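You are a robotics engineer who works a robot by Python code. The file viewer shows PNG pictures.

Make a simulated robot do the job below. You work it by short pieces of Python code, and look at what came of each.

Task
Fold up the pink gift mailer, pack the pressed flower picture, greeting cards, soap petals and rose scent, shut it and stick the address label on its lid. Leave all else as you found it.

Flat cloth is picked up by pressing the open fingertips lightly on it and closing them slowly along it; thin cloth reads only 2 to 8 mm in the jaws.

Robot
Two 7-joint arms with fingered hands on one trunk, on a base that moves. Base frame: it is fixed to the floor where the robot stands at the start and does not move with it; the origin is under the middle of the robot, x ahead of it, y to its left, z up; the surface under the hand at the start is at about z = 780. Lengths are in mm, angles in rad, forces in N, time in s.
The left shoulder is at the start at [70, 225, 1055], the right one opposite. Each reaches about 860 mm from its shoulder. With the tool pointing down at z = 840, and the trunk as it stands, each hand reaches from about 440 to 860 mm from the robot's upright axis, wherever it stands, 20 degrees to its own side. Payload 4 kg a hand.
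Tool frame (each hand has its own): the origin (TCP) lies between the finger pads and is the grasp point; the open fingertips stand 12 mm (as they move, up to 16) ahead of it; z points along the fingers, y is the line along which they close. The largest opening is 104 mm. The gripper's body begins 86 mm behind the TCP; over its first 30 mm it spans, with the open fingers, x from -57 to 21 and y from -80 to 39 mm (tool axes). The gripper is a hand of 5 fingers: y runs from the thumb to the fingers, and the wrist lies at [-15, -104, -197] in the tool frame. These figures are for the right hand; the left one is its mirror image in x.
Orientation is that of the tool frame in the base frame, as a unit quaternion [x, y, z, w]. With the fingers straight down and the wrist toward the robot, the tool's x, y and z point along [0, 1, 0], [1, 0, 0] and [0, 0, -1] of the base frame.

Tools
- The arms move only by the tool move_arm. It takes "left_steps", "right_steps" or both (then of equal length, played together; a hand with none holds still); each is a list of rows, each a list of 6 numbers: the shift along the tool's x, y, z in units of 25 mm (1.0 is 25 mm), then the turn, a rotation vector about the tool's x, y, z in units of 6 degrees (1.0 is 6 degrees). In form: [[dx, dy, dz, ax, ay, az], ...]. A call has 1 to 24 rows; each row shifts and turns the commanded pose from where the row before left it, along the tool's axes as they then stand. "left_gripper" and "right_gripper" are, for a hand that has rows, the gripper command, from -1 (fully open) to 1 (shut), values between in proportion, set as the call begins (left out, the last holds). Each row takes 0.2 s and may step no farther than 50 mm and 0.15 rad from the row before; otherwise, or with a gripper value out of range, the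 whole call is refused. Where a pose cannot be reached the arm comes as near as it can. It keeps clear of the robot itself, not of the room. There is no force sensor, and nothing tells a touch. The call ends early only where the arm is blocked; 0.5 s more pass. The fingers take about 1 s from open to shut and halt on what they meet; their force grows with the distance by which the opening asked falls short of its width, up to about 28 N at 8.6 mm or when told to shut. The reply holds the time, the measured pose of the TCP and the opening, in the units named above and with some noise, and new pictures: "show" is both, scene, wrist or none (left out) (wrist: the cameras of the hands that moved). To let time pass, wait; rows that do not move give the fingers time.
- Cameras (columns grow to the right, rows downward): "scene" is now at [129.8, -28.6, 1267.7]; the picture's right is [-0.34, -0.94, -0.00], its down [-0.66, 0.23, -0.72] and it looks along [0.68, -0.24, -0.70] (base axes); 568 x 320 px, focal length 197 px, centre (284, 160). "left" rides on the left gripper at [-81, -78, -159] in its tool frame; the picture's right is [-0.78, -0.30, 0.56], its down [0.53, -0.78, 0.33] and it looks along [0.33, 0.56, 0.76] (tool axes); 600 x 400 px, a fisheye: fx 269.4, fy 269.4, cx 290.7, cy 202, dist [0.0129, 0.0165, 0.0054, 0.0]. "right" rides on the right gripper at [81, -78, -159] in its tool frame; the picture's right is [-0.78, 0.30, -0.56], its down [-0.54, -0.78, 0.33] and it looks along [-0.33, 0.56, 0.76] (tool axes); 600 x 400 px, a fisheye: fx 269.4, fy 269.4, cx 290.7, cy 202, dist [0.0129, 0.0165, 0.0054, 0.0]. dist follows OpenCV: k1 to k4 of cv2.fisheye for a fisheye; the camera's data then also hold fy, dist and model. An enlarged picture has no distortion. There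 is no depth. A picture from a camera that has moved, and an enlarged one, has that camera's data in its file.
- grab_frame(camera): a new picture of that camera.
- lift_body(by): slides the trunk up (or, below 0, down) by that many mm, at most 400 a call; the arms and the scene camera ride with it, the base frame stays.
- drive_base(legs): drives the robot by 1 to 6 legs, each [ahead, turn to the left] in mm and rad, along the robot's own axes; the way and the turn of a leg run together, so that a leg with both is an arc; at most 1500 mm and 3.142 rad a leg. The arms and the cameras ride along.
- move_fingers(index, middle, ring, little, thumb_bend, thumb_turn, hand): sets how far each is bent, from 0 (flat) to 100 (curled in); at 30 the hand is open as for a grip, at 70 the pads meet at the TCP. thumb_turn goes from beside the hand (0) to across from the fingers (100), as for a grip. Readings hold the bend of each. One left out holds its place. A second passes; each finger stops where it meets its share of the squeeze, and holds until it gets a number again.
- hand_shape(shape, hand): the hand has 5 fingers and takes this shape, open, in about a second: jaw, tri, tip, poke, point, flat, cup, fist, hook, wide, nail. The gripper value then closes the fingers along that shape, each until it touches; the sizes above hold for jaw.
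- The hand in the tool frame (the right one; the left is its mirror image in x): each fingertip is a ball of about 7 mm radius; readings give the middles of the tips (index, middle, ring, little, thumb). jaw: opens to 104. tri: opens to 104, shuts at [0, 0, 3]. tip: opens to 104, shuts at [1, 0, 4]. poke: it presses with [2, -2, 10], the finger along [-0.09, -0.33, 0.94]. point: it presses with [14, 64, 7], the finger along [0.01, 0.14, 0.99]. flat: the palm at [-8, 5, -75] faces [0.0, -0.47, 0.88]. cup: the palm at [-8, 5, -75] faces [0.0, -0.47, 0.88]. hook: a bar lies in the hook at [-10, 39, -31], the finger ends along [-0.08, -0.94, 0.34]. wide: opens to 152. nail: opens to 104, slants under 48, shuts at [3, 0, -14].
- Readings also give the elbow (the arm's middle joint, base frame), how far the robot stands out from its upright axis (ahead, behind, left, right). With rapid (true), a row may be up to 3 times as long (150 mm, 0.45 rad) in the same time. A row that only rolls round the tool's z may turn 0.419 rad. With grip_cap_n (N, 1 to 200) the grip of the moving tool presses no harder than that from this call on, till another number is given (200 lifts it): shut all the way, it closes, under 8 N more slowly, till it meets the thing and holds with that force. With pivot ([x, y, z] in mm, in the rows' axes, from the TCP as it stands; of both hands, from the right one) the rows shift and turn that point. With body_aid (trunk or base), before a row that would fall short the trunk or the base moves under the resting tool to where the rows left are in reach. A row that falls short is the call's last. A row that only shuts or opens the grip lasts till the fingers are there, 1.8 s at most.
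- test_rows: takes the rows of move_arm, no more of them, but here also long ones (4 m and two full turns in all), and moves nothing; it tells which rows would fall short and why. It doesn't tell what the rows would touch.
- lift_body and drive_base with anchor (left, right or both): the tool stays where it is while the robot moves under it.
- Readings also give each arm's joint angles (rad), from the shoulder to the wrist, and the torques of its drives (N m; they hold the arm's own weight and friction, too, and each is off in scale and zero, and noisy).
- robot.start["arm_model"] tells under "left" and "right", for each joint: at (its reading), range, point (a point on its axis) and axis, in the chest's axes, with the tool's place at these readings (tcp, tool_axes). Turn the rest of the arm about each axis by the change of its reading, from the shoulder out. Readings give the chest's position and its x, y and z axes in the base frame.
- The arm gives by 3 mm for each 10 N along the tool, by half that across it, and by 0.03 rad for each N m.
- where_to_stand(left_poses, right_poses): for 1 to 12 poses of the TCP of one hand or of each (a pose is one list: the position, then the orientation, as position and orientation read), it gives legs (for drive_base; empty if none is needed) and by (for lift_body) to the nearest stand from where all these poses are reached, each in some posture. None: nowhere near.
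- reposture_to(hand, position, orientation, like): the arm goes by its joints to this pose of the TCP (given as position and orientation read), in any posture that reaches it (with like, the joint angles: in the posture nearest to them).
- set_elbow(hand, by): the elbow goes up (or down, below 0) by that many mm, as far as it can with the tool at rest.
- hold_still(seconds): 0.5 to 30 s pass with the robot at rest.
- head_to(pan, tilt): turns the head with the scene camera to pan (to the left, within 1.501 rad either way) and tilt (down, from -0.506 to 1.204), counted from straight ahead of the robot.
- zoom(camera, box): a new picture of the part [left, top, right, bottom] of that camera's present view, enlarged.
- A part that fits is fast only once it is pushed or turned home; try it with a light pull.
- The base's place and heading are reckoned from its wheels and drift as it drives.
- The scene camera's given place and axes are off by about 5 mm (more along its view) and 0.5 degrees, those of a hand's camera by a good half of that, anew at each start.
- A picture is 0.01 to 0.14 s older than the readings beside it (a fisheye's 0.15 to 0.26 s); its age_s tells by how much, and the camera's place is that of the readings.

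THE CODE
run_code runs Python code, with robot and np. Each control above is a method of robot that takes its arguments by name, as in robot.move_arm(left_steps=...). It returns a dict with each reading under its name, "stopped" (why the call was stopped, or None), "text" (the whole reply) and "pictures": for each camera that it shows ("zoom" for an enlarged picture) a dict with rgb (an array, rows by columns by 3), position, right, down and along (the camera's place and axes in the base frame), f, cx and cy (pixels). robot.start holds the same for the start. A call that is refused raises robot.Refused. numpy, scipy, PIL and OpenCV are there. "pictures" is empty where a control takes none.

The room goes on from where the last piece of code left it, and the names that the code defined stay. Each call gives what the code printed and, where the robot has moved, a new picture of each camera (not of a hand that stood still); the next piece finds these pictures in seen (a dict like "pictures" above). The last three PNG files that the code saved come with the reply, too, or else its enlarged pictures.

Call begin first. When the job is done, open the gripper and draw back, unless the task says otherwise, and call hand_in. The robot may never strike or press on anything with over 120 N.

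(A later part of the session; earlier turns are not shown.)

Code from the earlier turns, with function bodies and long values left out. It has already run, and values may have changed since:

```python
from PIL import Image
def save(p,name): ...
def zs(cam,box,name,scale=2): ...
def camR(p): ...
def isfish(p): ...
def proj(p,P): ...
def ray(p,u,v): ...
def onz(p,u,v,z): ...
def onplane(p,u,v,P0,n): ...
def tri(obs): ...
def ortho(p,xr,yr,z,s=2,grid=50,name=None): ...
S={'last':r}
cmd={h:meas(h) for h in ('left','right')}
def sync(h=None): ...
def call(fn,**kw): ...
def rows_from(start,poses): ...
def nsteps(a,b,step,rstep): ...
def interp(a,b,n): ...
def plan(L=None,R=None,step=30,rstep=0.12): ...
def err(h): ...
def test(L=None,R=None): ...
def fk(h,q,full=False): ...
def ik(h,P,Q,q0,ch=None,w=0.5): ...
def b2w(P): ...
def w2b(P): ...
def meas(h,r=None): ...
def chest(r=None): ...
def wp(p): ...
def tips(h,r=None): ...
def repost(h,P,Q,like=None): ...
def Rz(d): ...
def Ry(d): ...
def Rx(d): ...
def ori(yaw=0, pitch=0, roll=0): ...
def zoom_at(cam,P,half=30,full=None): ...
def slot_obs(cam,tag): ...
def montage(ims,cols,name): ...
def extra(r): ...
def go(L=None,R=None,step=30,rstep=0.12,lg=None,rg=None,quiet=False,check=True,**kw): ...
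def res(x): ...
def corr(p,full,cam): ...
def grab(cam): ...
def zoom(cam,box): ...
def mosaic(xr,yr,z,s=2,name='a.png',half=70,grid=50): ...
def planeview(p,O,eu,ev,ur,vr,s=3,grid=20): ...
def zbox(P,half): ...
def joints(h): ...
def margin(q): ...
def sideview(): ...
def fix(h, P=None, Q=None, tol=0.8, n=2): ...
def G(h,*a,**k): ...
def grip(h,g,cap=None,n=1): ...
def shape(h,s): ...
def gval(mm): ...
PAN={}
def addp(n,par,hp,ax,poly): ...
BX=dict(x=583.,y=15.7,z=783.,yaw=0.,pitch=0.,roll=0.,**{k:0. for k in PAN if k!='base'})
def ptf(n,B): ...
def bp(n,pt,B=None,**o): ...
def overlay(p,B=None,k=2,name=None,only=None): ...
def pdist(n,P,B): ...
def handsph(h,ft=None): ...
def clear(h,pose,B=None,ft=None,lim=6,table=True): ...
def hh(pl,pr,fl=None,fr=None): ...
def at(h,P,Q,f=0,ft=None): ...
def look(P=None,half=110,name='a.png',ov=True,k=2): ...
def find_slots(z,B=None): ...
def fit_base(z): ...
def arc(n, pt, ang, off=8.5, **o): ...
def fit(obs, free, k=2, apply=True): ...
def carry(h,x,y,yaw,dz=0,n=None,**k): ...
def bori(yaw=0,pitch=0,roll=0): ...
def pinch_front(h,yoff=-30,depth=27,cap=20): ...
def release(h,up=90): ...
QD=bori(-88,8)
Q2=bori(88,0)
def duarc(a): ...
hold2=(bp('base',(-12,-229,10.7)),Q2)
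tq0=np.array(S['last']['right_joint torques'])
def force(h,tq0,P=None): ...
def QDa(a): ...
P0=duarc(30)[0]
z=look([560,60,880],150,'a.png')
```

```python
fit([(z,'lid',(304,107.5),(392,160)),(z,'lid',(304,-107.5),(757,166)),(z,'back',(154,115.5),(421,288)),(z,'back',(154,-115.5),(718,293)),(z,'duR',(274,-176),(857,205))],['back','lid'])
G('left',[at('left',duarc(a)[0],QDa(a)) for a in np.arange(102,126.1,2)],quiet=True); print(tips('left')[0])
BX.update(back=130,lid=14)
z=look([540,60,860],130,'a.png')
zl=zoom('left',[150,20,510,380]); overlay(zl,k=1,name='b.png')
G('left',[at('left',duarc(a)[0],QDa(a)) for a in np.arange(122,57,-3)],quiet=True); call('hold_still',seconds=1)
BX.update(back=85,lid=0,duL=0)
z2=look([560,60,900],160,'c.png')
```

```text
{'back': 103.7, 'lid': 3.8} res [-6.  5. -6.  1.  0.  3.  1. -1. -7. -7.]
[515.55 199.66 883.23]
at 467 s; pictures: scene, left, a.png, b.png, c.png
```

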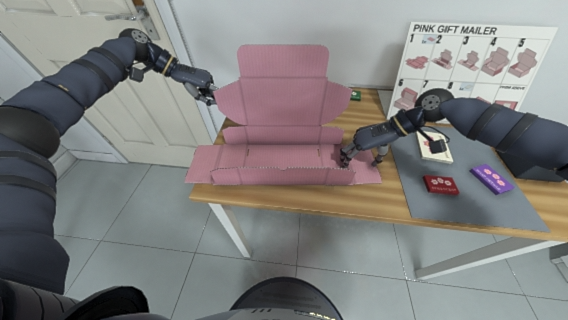

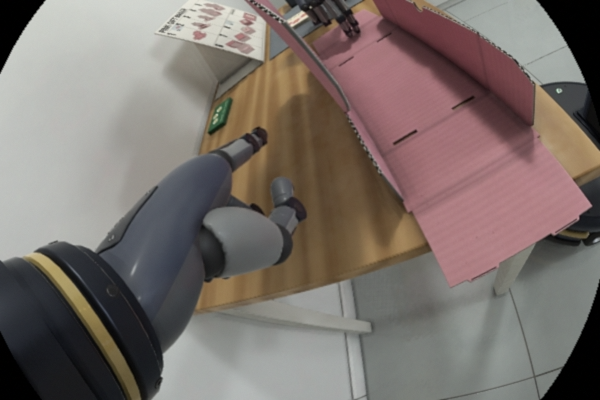

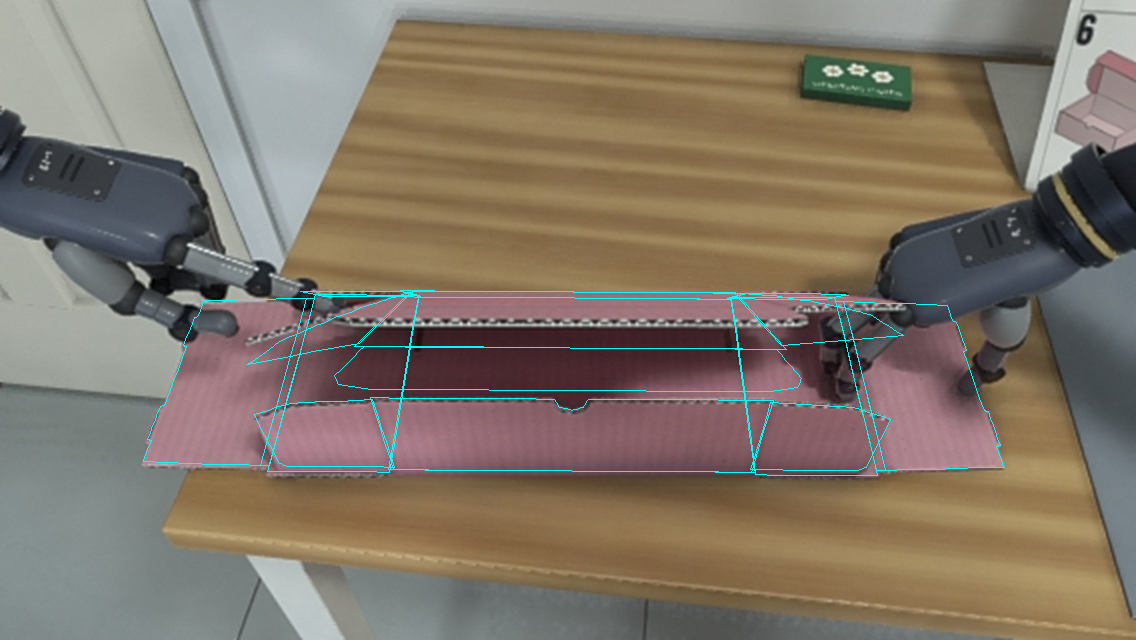

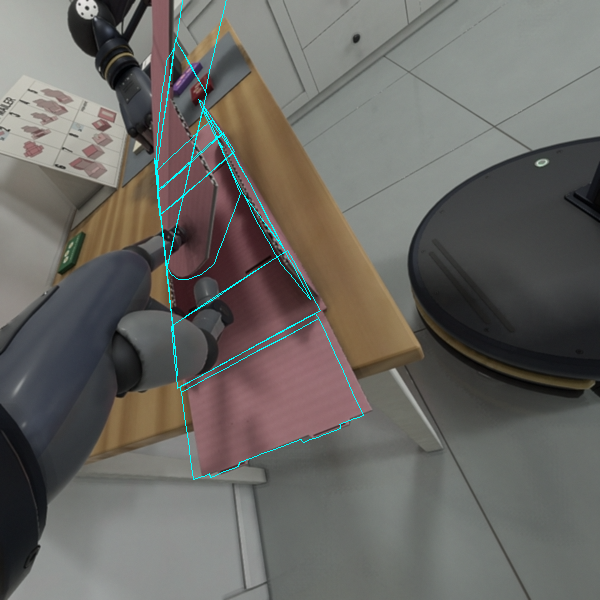

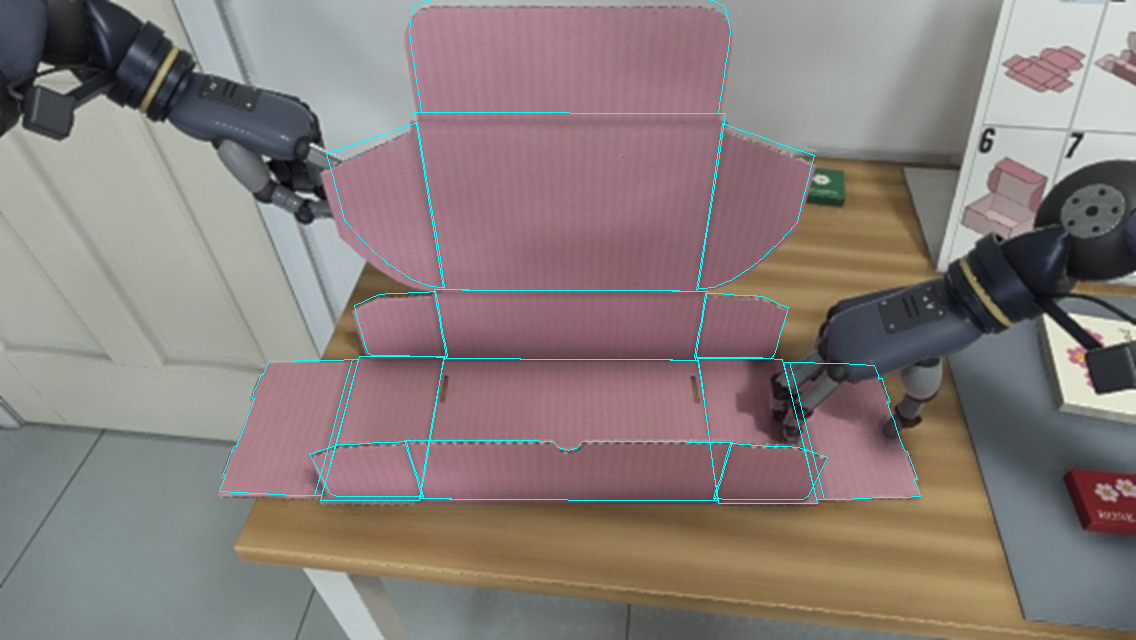

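```python
def wlook(h,P,half=150,name='b.png',k=2,only=None):
    f=grab(h); u,v=proj(f,P); hw=half; hh_=min(half,199); u=np.clip(u,hw,600-hw); v=np.clip(v,hh_,400-hh_)
    z=zoom(h,[u-hw,v-hh_,u+hw,v+hh_]); overlay(z,k=k,name=name,only=only); return z
BX['duL']=15
zl=wlook('left',bp('back',(154,115)),130)
```

```text
at 467 s; pictures: b.png
```

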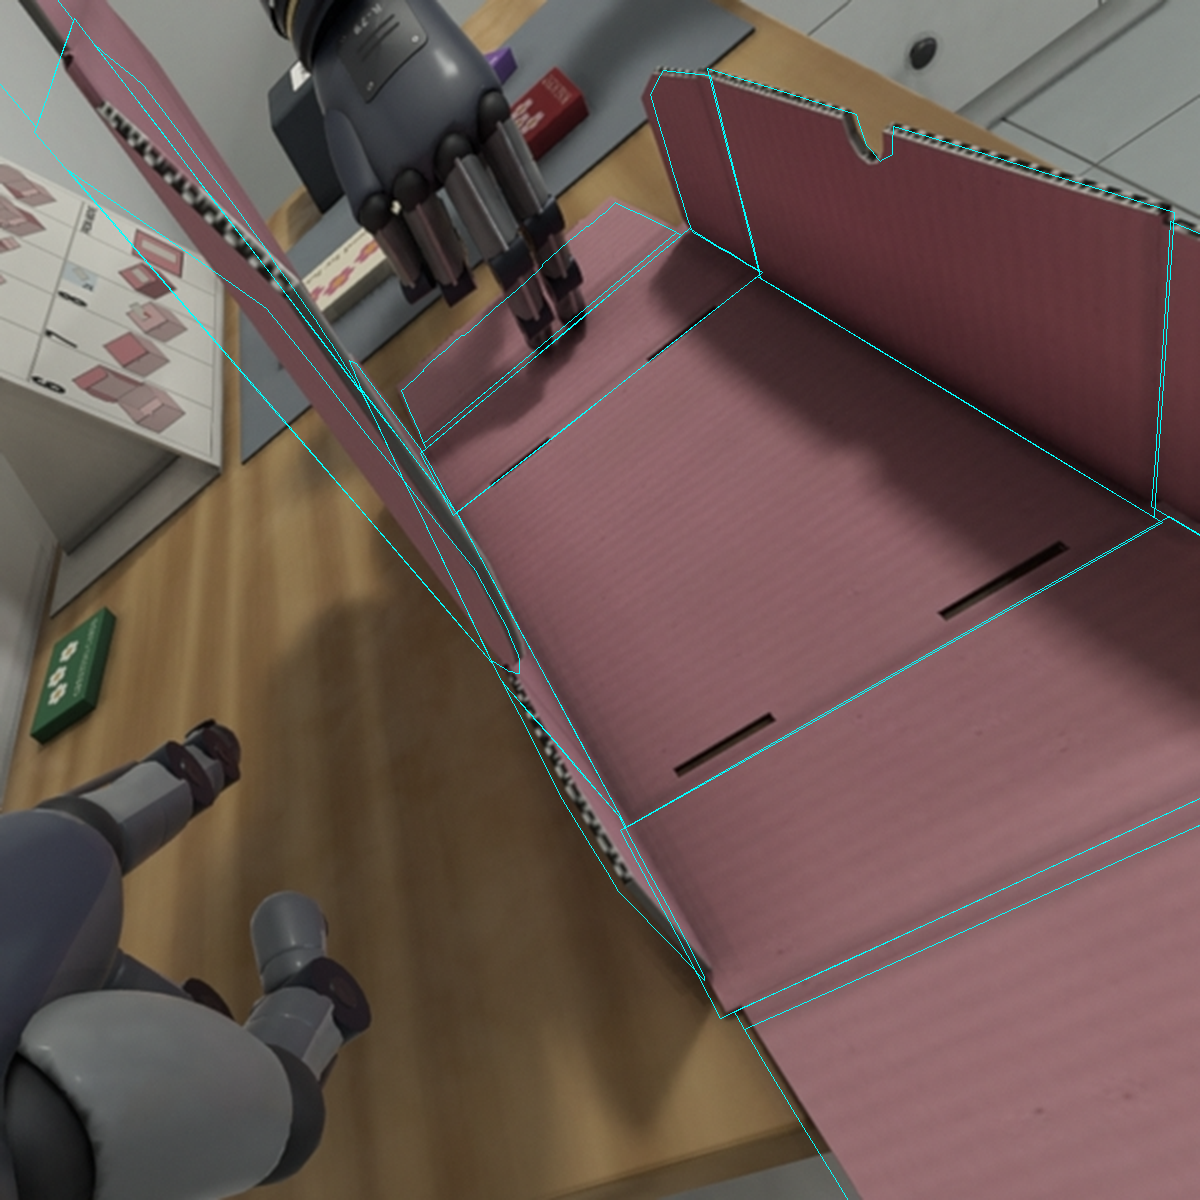

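```python
G('left',[at('left',duarc(a)[0],QDa(a)) for a in np.arange(62,129.1,3.35)],quiet=True)
G('left',[at('left',duarc(a)[0],QDa(a)) for a in np.arange(125,60,-4)],quiet=True)
G('left',(cmd['left'][0]+[-20,90,0],cmd['left'][1]),step=20)
BX.update(back=89,lid=2,duL=16)
def earpath(n,h,amax=127,z=32,rho=54,a0=-15,da=5):
    s_=1 if n[-1]=='L' else -1; f_=-1 if n[0]=='f' else 1; out=[]
    for a in np.linspace(a0,amax,int((amax-a0)/da)+1):
        yaw=np.interp(a,[0,127],[-45,-85]) if n[0]=='f' else np.interp(a,[0,60,127],[-93,-88,-68])
        P=bp(n,(f_*(76+z),s_*(114.5+rho),-8.5),**{n:a}); out.append((a,at(h,P,bori(s_*yaw,8))))
    return out
for n in ('feL','beL'):
    for a,ps in earpath(n,'left')[::4]:
        B=dict(BX,**{n:max(a,0)}); 
        if n=='beL': B['feL']=88
        print(n,round(a),ik('left',*ps,joints('left'))[1].round(1),clear('left',ps,B,lim=10))
```

```text
left at [663.18 401.36 865.4 ] err [ 1.13 -0.93  0.24] [-0.08 -0.01  0.15] open 55.5
feL -15 0.0 {}
feL 5 0.0 {'feL:f0': -0.5, 'table:th': 7.4}
feL 26 0.0 {'feL:f0': -0.5, 'table:th': 7.5}
feL 46 0.0 {'feL:f0': -0.5, 'inL:th': 6.3, 'table:th': 7.7}
feL 66 0.0 {'feL:f0': -0.5, 'outL:th': 9.6, 'stL:th': 6.9, 'inL:th': 6.3, 'table:th': 7.8}
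feL 86 0.0 {'feL:f0': -0.5, 'outL:th': 6.3, 'stL:th': 7.2, 'inL:th': 8.8, 'table:th': 7.8}
feL 107 0.0 {'feL:f0': -0.5, 'outL:th': 6.3, 'table:th': 7.8}
feL 127 0.0 {'feL:f0': -0.5, 'outL:th': 6.3, 'table:th': 7.8}
beL -15 0.0 {'table:th': 7.9}
beL 5 0.0 {'beL:f0': -0.5, 'table:th': 9.2}
beL 26 0.0 {'beL:f0': -0.5, 'inL:th': 6.2, 'table:th': 8.1}
beL 46 0.0 {'beL:f0': -0.5, 'inL:th': 6.5, 'table:th': 8.0}
beL 66 0.0 {'beL:f0': -0.5, 'stL:th': 9.3, 'inL:th': 6.7, 'table:th': 8.2}
beL 86 0.0 {'beL:f0': -0.5, 'outL:th': 6.9, 'stL:th': 7.2, 'inL:th': 9.1, 'table:th': 8.4}
beL 107 0.0 {'beL:f0': -0.5, 'outL:th': 6.9, 'table:th': 8.4}
beL 127 0.0 {'beL:f0': -0.5, 'outL:th': 6.8, 'table:th': 8.3}
at 477 s; pictures: scene, left
```

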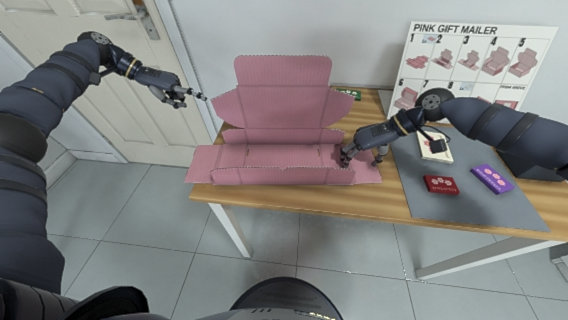

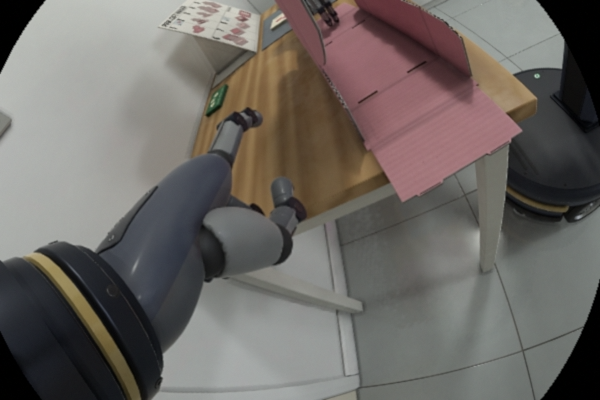

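```python
def straight(h,b=10):
    shape(h,'point'); call('move_fingers',hand=h,index=b); call('hold_still',seconds=0.7); print(h,S['last'][h+'_fingertips'][0])
straight('left')
def fold_ear(h,n,amax=127,first=True,back_to=60):
    P=earpath(n,h,amax,z=36,a0=-18 if first else back_to)
    st=P[0][1]; s_=1 if n[-1]=='L' else -1
    if first:
        out=Rz(BX['yaw']).apply([0,s_*50,0]) if n[0]=='b' else Rz(BX['yaw']).apply([-20,s_*40,0])
        G(h,[(st[0]+out+[0,0,40],st[1]),(st[0]+out*0.8,st[1]),st],step=20,quiet=True); fix(h)
    G(h,[p for a,p in P],quiet=True); print('tip',tips(h)[0],S['last'][h+'_fingertips'][0])
    BX[n]=amax; z=look(bp('base',(0,s_*70,40)),85,'a.png')
    G(h,[p for a,p in P[::-1] if a>=back_to][::2],quiet=True); call('hold_still',seconds=0.5)
    BX[n]=85; z=look(bp('base',(0,s_*70,40)),85,'b.png'); return z
z=fold_ear('left','beL')
```

```text
left [-9.6, 84.5, -13.1]
tip [561.66 139.11 830.65] [-27.3, 91.0, -20.1]
at 492 s; pictures: scene, left, a.png, b.png
```

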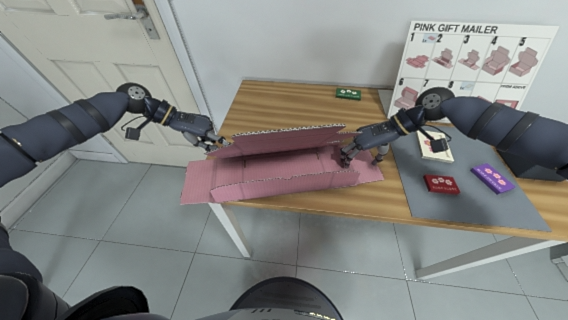

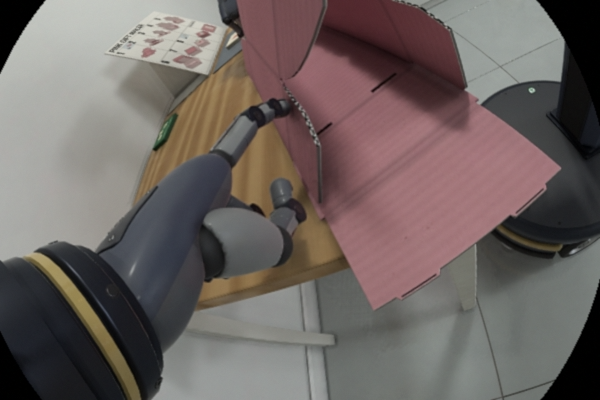

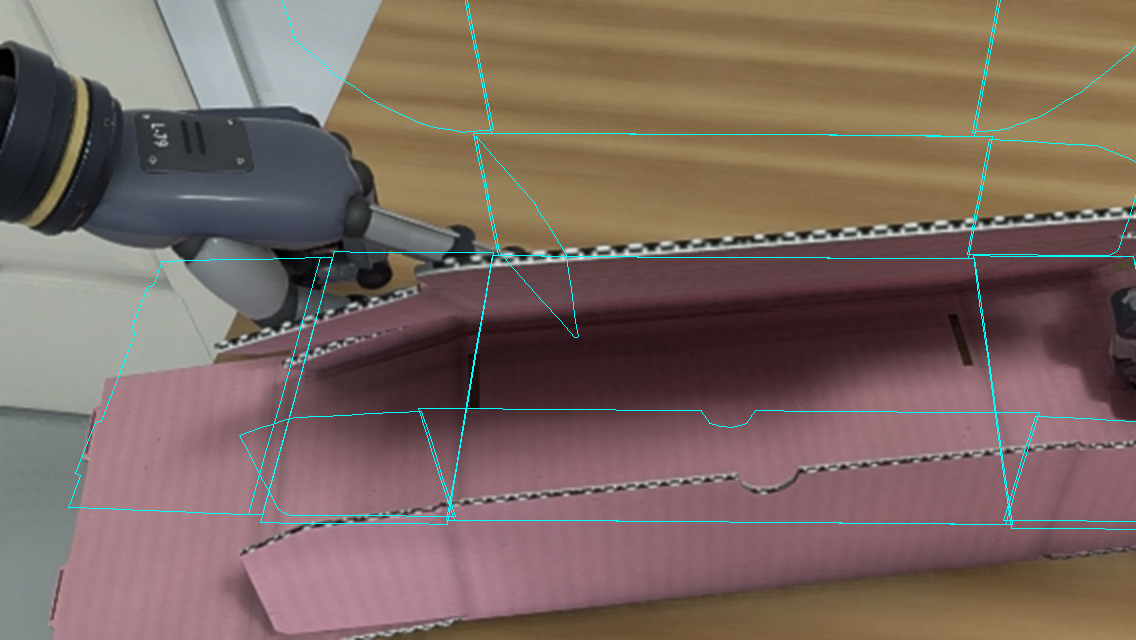

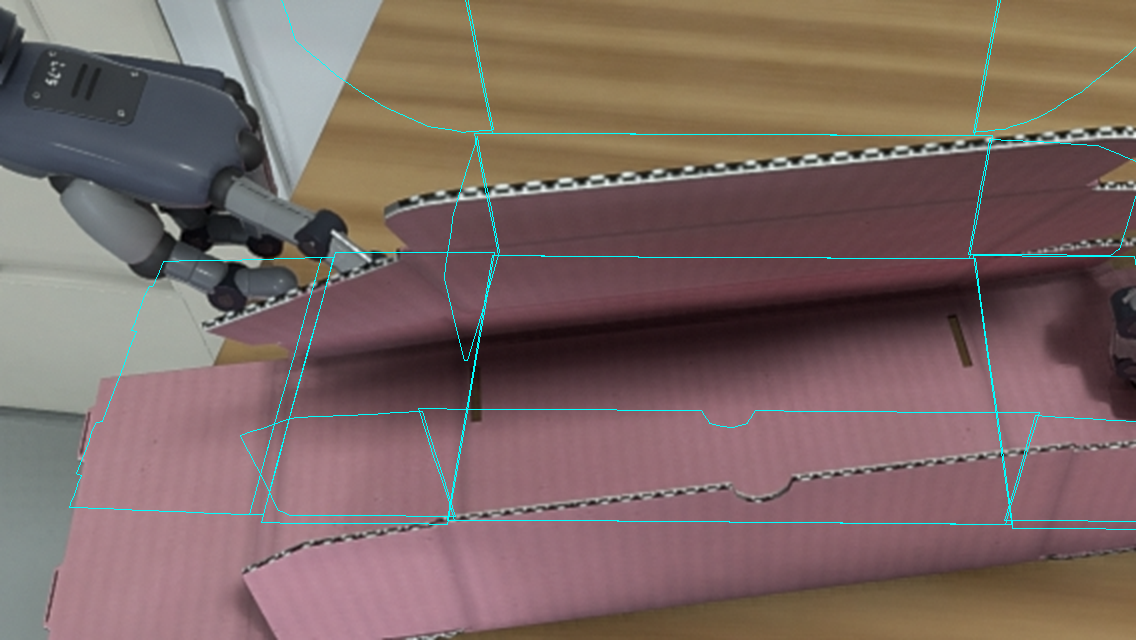

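```python
Pb=earpath('beL','left',127,z=36,a0=-18)
G('left',[p for a,p in Pb[::-1] if a<=60],quiet=True); call('hold_still',seconds=1)
G('left',(cmd['left'][0]+[0,50,15],cmd['left'][1]))
BX.update(beL=0,back=92)
z=zbox([560,60,880],150); Image.fromarray(z['rgb']).resize((1136,640),Image.LANCZOS).save('a.png')
zl=wlook('left',bp('base',(50,150,20)),110,'b.png',only=['base'])
```

```text
left at [673.98 368.84 789.5 ] err [-0.58 -2.78 -1.17] [-0.39 -0.05  0.06] open 54.7
at 498 s; pictures: scene, left, a.png, b.png
```

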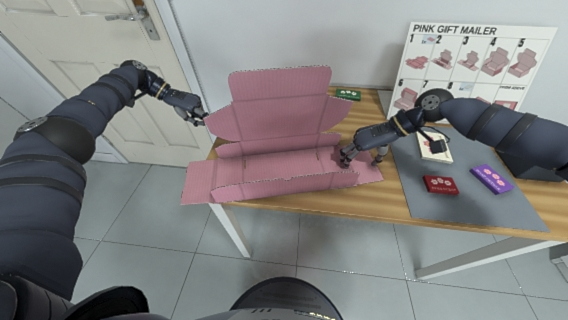

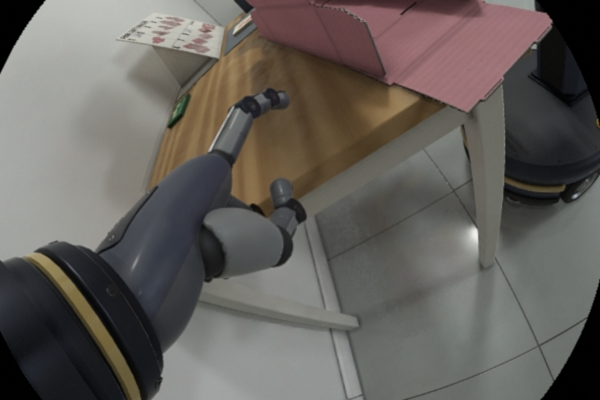

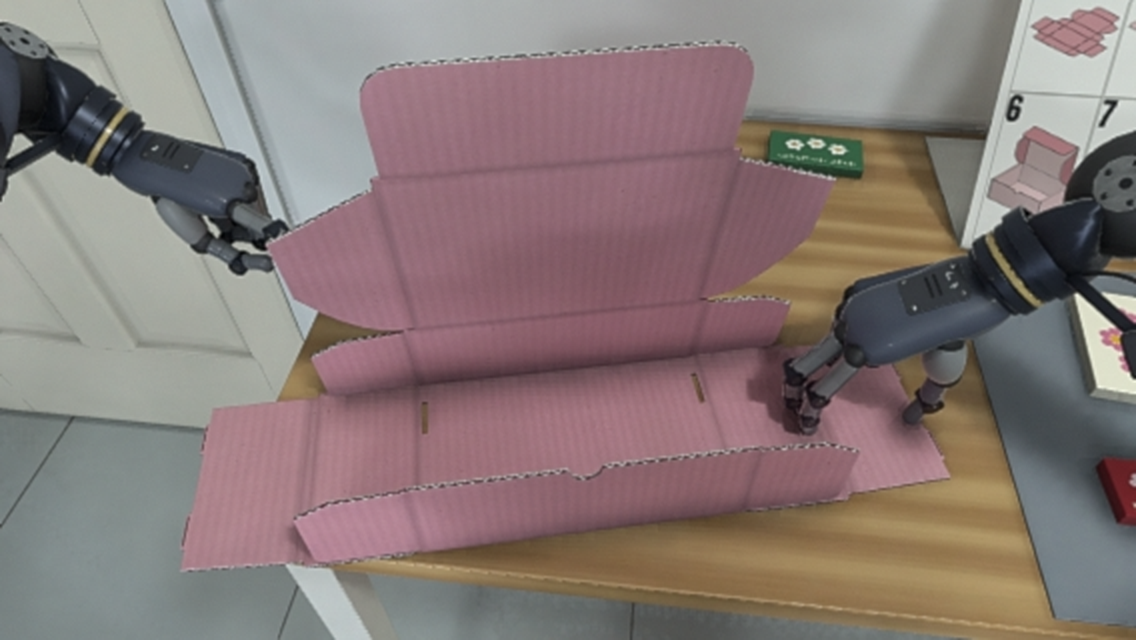

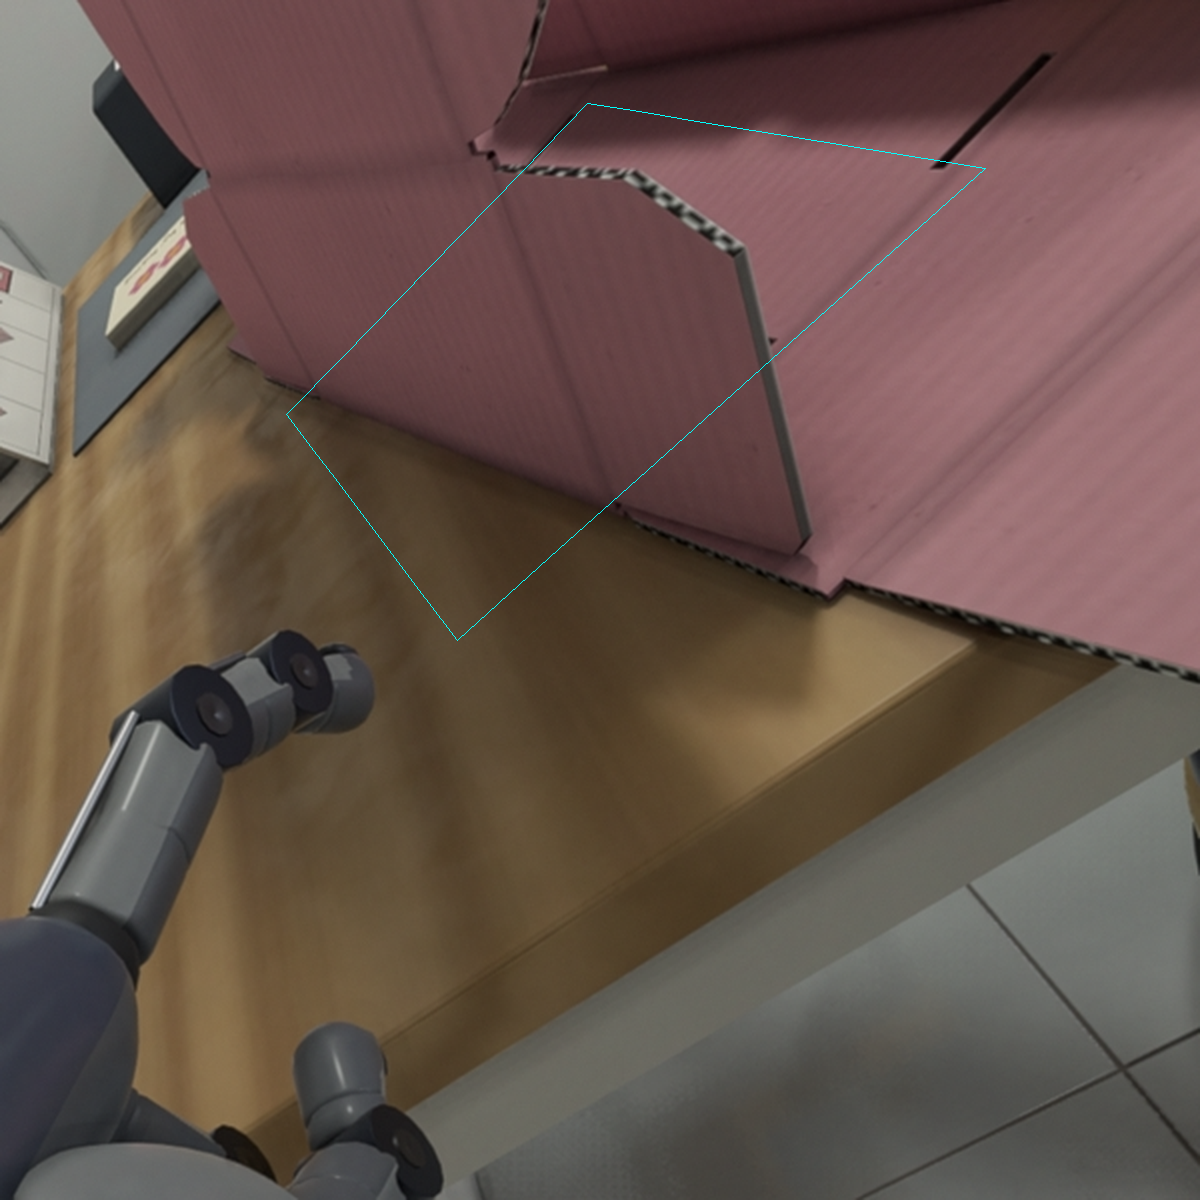

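```python
fit([(z,'base',(40.4,111.85),(425,417)),(z,'base',(40.4,-111.85),(699,387)),(z,'inR',(-71,-279.5),(948,477)),(z,'inL',(71,279.5),(214,408))],['x','y','yaw'])
fit_base(z)
fit([(z,'lid',(304,107.5),(371,180)),(z,'lid',(304,-107.5),(741,150)),(z,'back',(154,115.5),(404,331)),(z,'back',(154,-115.5),(704,300)),(z,'duR',(274,-176),(836,180)),(zl,'back',(154,115.5),(490,153)),(z,'duL',(274,176),(268,245))],['back','lid','duL','duR'])
overlay(z,name='a.png'); overlay(zl,name='b.png');
print(S['last']['left_fingertips'])
```

```text
{'x': 524.4, 'y': 56.2, 'yaw': 14.4} res [-1. -1. -2.  0.  1. -0.  1.  1.]
slots found [((40.4, -111.85), array([591.6 , -43.23]))]
{'back': 99.1, 'lid': 1.5, 'duL': 12.6, 'duR': 1.3} res [-2. -1. -0. -0. -1. -2.  3. -1.  1. -0.  3.  3. -4.  1.]
[[-48.8, 90.6, -39.8], [8.3, -7.0, -58.7], [24.3, -8.7, -62.4], [37.4, -8.8, -67.8], [-17.7, 31.1, -26.8]]
at 498 s; pictures: a.png, b.png
```

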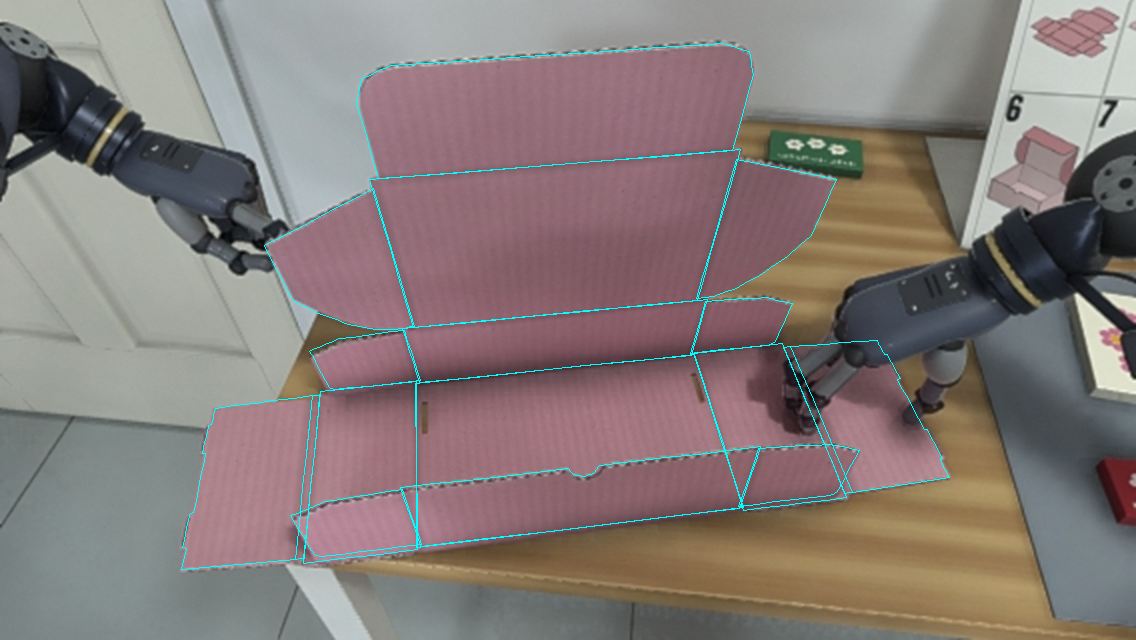

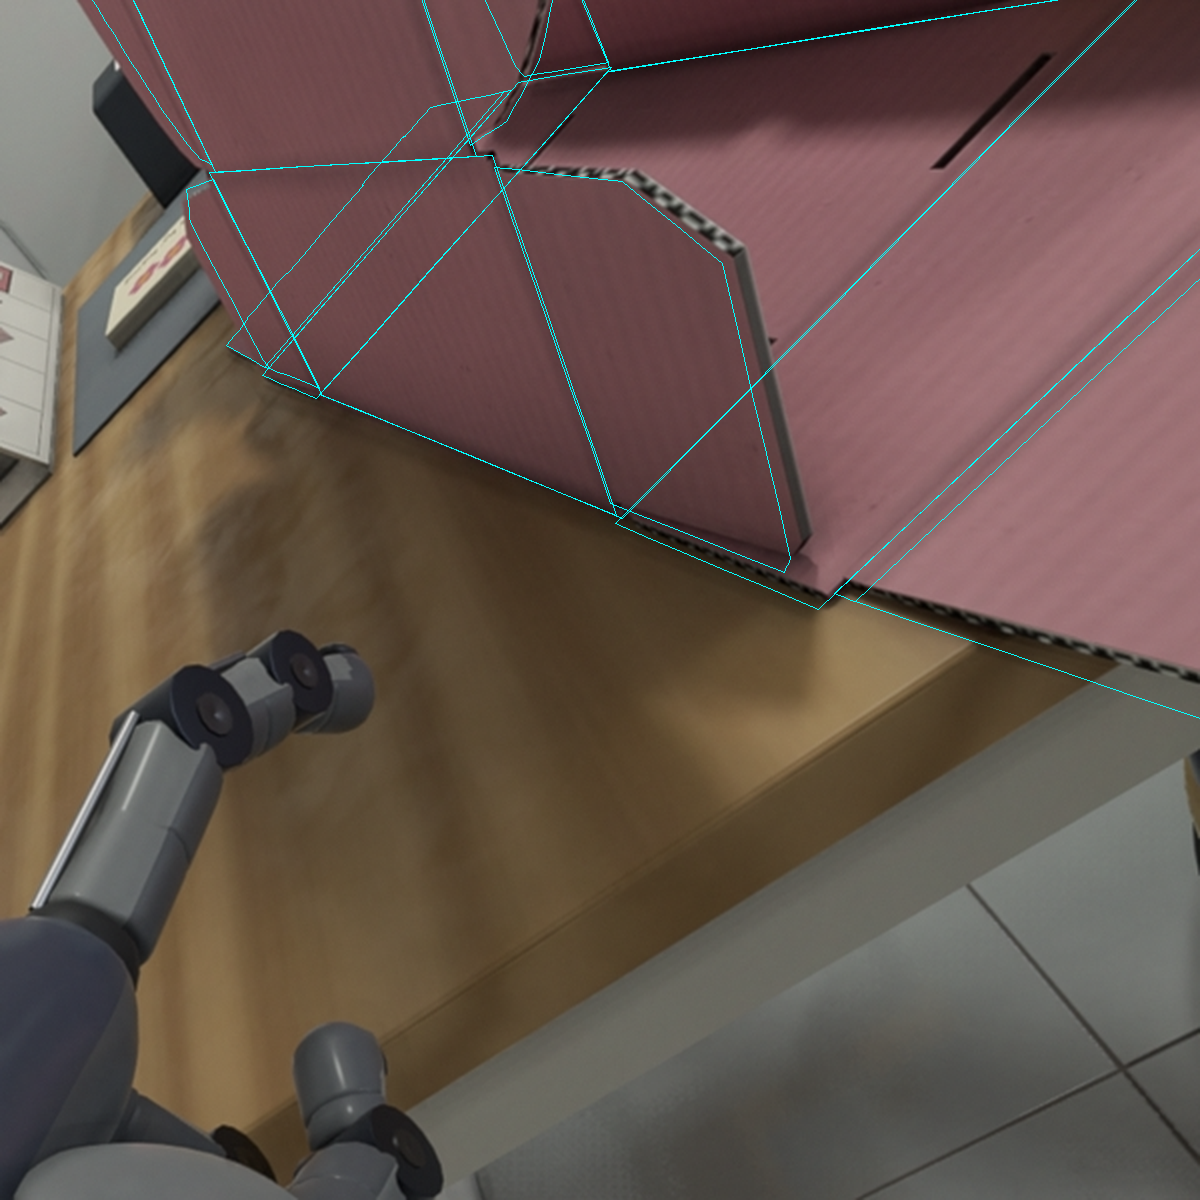

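```python
shape('left','point'); call('hold_still',seconds=0.7); print(S['last']['left_fingertips'])
G('right',(cmd['right'][0]+[0,0,130],Q2),step=15)
Q3=bori(5,0)
G('right',(bp('base',(-30,-25,140)),Q3),g=-1); fix('right'); print(S['last']['right_fingertips'])
G('right',(bp('base',(-12,-25,100)),Q3),step=15)
G('right',(bp('base',(-5,-25,22)),Q3),step=10); fix('right')
for bk in (99,90,85): print(bk,clear('right',(bp('base',(4,-25,10.7)),Q3),dict(BX,back=bk),lim=15))
z=look([540,60,860],130)
```

```text
[[-13.7, 62.7, -0.7], [8.3, -7.0, -58.7], [24.3, -8.7, -62.4], [37.4, -8.8, -67.8], [-17.7, 31.1, -26.8]]
right at [ 568.09 -168.09  912.6 ] err [ 0.06  1.41 -1.1 ] [-0.44 -0.11  0.41] open 67.6
right at [504.54  24.76 919.2 ] err [ 2.98  0.23 -3.8 ] [-0.18 -0.42 -0.28] open 103.0
[[8.2, 53.6, 4.2], [-8.1, 59.2, 3.6], [-24.8, -8.0, -54.8], [-35.6, -8.1, -62.5], [-0.6, -59.4, 1.8]]
right at [517.52  31.76 883.3 ] err [-1.48  2.76  0.3 ] [ 0.05  0.11 -0.12] open 103.0
right at [527.91  39.14 837.5 ] err [ 2.14  8.39 32.5 ] [-1.25  2.03  1.01] open 103.0
STOPPED move_arm stopped in row 2 (right hand): the arm was blocked; the commanded pose is now the measured one
NOTE: stopped in row 2 (right hand): the arm was blocked; the commanded pose is now the measured one
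right err [13.01 13.25 29.4 ] [-1.47  3.25  1.5 ]
Traceback (most recent call last):
  File "code57", line 7, in <module>
    G('right',(bp('base',(-5,-25,22)),Q3),step=10); fix('right')
                                                    ~~~^^^^^^^^^
  File "code19", line 8, in fix
    cmd[h]=(p,R); go(**{'L' if h=='left' else 'R':(P,Q)},quiet=True,check=False)
                  ~~^^^^^^^^^^^^^^^^^^^^^^^^^^^^^^^^^^^^^^^^^^^^^^^^^^^^^^^^^^^^
  File "code12", line 23, in go
    raise RuntimeError('stopped')
RuntimeError: stopped
at 510 s; pictures: scene, right, left
```

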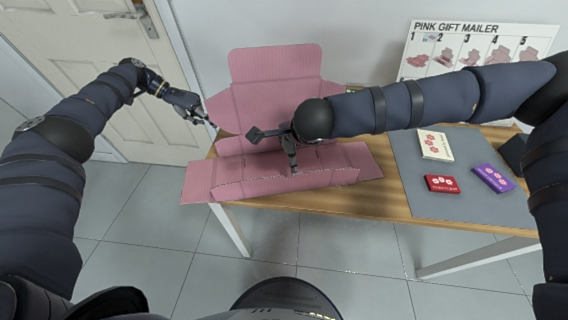

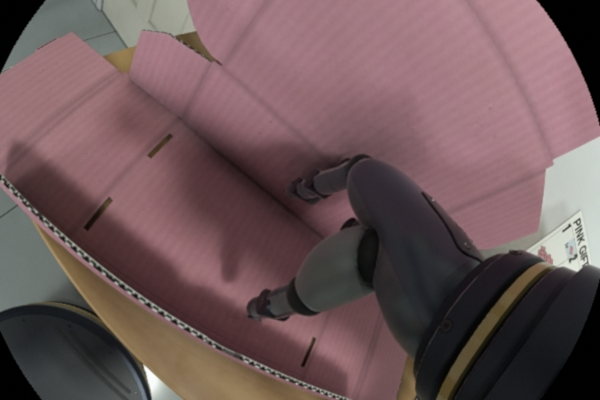

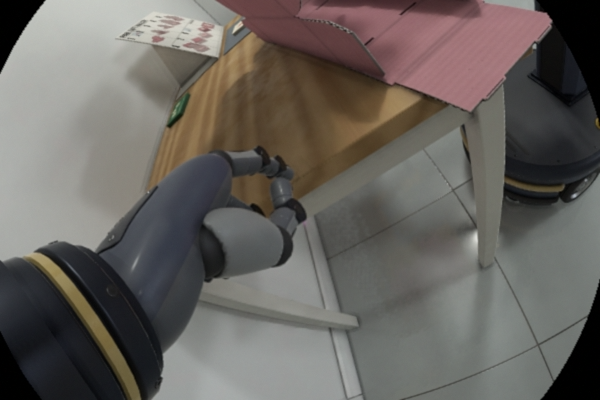

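```python
print(S['last']['text'][:1800])
print(meas('right')[0],tips('right'))
z=look([540,60,860],110)
zl=wlook('left',bp('base',(50,0,60)),150,'b.png')
zr=wlook('right',bp('base',(0,0,30)),199,'c.png')
```

```text
time: 509.9
left_position: [973.6, 483.8, 786.5]
left_orientation: [0.981, -0.18, -0.016, 0.071]
left_opening: 95.8
left_shape: point
left_bend: [29.0, 100.0, 100.0, 100.0, 98.0, 87.0]
left_fingertips: [[-13.7, 62.7, -0.7], [8.3, -7.0, -58.7], [24.3, -8.7, -62.4], [37.4, -8.8, -67.8], [-17.7, 31.1, -26.8]]
left_joint angles: [1.349, 0.724, -1.339, 0.607, 2.194, -1.576, -1.696]
left_joint torques: [16.44, 0.62, 2.09, 0.48, 1.01, -0.13, 0.06]
left_elbow: [727.8, 664.0, 998.3]
right_position: [712.1, 242.3, 834.4]
right_orientation: [0.726, 0.687, -0.023, -0.021]
right_opening: 49.7
right_shape: tri
right_bend: [32.0, 30.0, 95.0, 96.0, 69.0, 98.0]
right_fingertips: [[8.2, 53.6, 4.2], [-8.4, 59.2, 3.7], [-24.8, -8.0, -54.8], [-35.6, -8.1, -62.5], [3.1, -28.5, 6.0]]
right_joint angles: [1.778, 0.337, -1.822, 1.986, 1.075, -1.201, 1.45]
right_joint torques: [12.07, 0.28, 9.41, -1.03, -0.19, 0.27, -0.14]
right_elbow: [491.7, -42.4, 1113.5]
right joints allow a turn about the tool's z of: [1.92, -3.84]
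trunk travel left (down, up): [-548.0, 392.0]
robot x, y, heading: [263.5, 395.5, -0.403]
stands out: [682.0, 270.0, 546.0, 379.0]
chest position: [264.4, 398.5, 1052.2]
chest axes: [[0.9204, -0.391, -0.0027], [0.391, 0.9204, -0.0011], [0.0029, 0.0, 1.0]]
head pan, tilt: [0.099, 0.899]
stopped in row 2 (right hand): the arm was blocked; the commanded pose is now the measured one
[538.78  43.99 834.4 ] [[585.6   70.61 826.84]
 [596.77  57.11 827.07]
 [543.26  19.42 889.7 ]
 [547.45   9.5  897.44]
 [510.76  36.58 830.17]]
at 510 s; pictures: a.png, b.png, c.png
```

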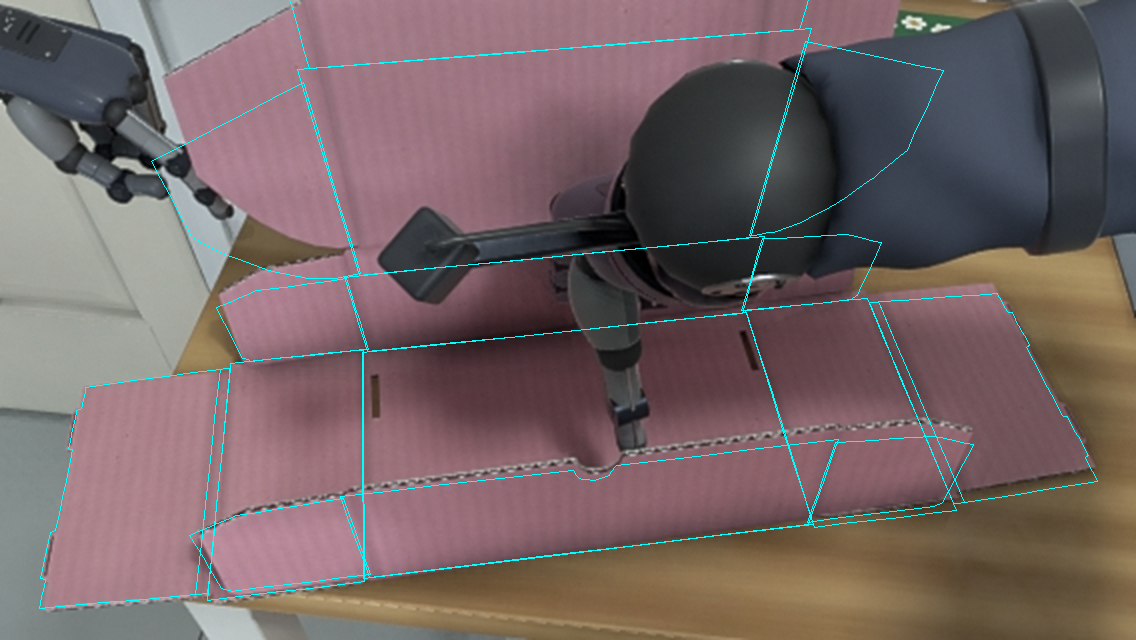

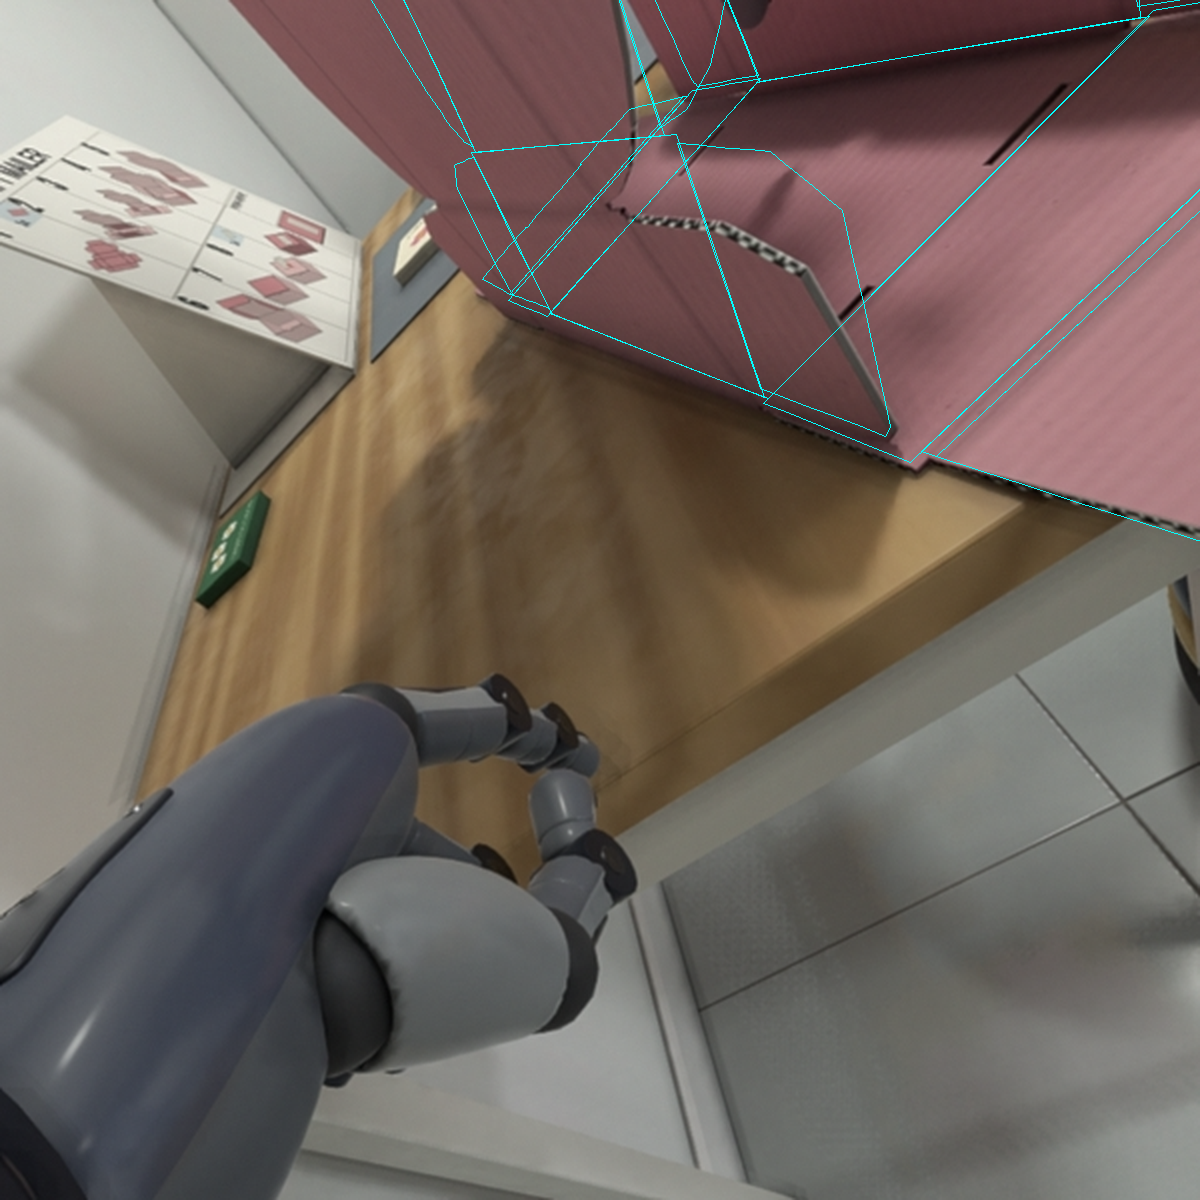

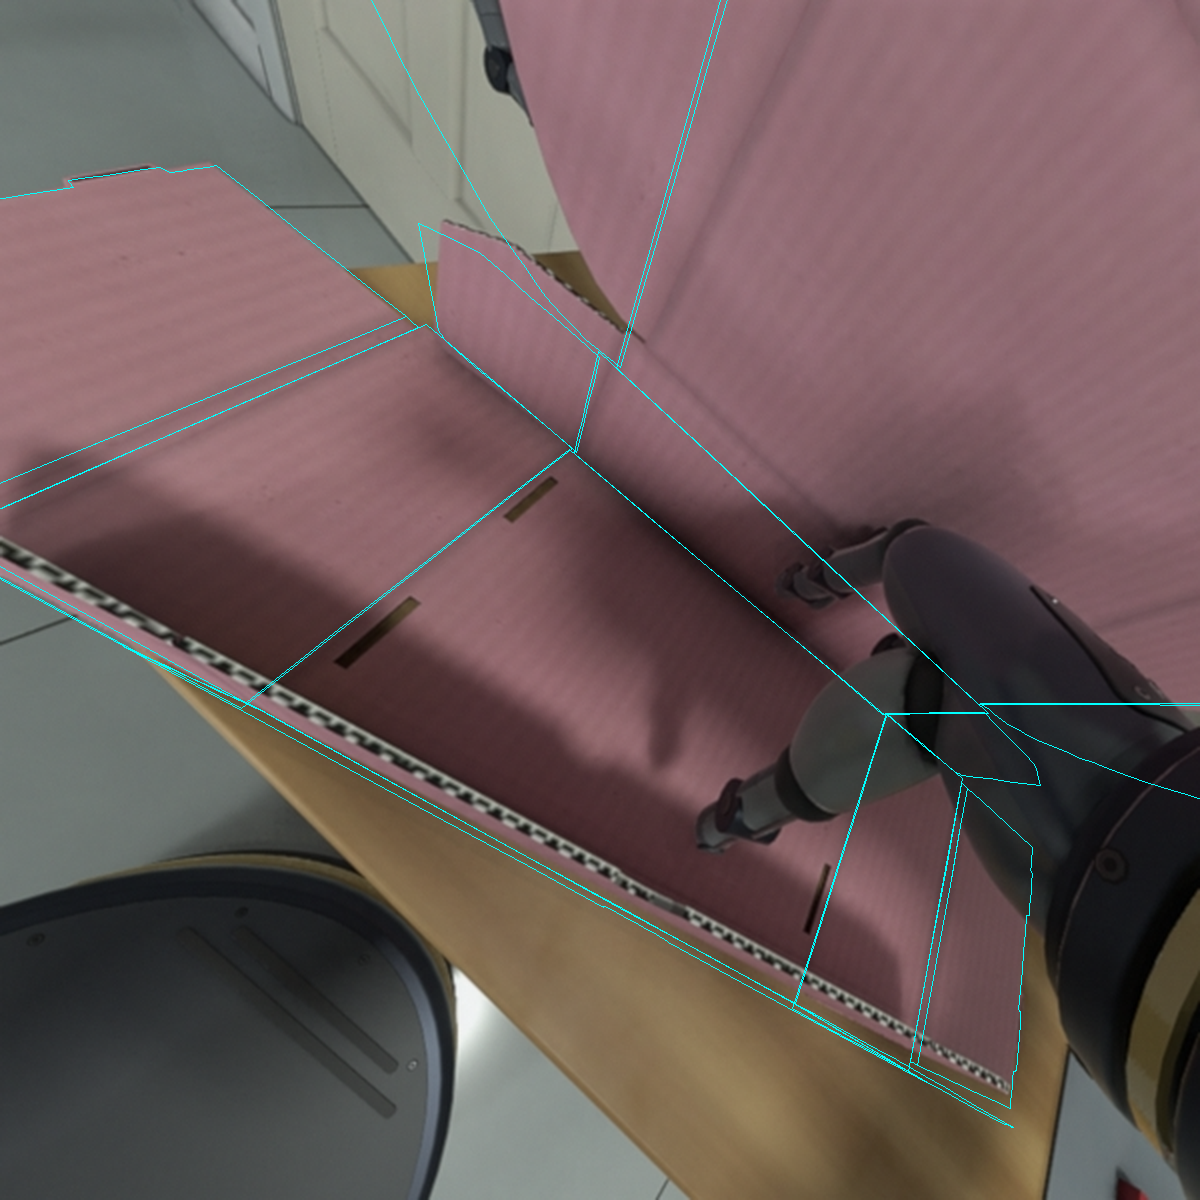

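```python
def fix(h,P=None,Q=None,tol=0.8,n=2):
    P=cmd[h][0] if P is None else np.asarray(P,float); Q=cmd[h][1] if Q is None else Q
    for i in range(n):
        p,R=meas(h)
        if np.linalg.norm(p-P)>7.5: print('LARGE ERROR',h,p-P); raise RuntimeError('contact?')
        if np.linalg.norm(p-P)<tol and (R.inv()*Q).magnitude()<0.006: break
        cmd[h]=(p,R); go(**{'L' if h=='left' else 'R':(P,Q)},quiet=True,check=False)
    cmd[h]=(P.copy(),Q)
def pathclear(h,W,lim=4,ft=None,B=None):
    P=plan(**{'L' if h=='left' else 'R':W},step=12,rstep=0.1)[h]; out={}; o='right' if h=='left' else 'left'; m=(1e9,)
    for ps in P:
        for k,v in clear(h,ps,B,ft,lim).items(): out[k]=min(v,out.get(k,1e9))
        m=min(m,hh(ps,cmd[o]) if h=='left' else hh(cmd[o],ps))
    if m[0]<15: out['hands']=m
    return out
def GS(h,W,lim=4,allow=(),**k):
    c={a:b for a,b in pathclear(h,W,lim).items() if not any(a.startswith(x) for x in allow)}
    if c: print('PATH NOT CLEAR',h,c); raise RuntimeError('path')
    return G(h,W,**k)
sync('right')
G('right',(bp('base',(0,-25,55)),Q3),step=8)
grip('right',gval(50)); print(S['last']['right_fingertips'],S['last']['right_bend'])
G('right',(bp('base',(-10,-25,55)),Q3),step=8); call('hold_still',seconds=1)
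z=zbox([540,60,880],140); zl=wlook('left',bp('base',(50,50,60)),130,'b.png'); overlay(z,name='a.png');
```

```text
right at [529.4   30.16 840.7 ] err [-1.22 -1.82  2.7 ] [ 0.87 -2.62  0.2 ] open 97.9
right opening 49.8 {}
[[8.6, 31.8, 4.3], [-9.2, 32.2, 3.9], [-24.3, -8.1, -55.5], [-35.6, -8.1, -62.5], [0.6, -32.4, 2.5]] [50.0, 50.0, 95.0, 96.0, 51.0, 100.0]
right at [519.13  26.67 840.2 ] err [-1.8  -2.83  2.2 ] [ 0.87 -2.62  0.04] open 50.3
at 515 s; pictures: scene, right, b.png, a.png
```

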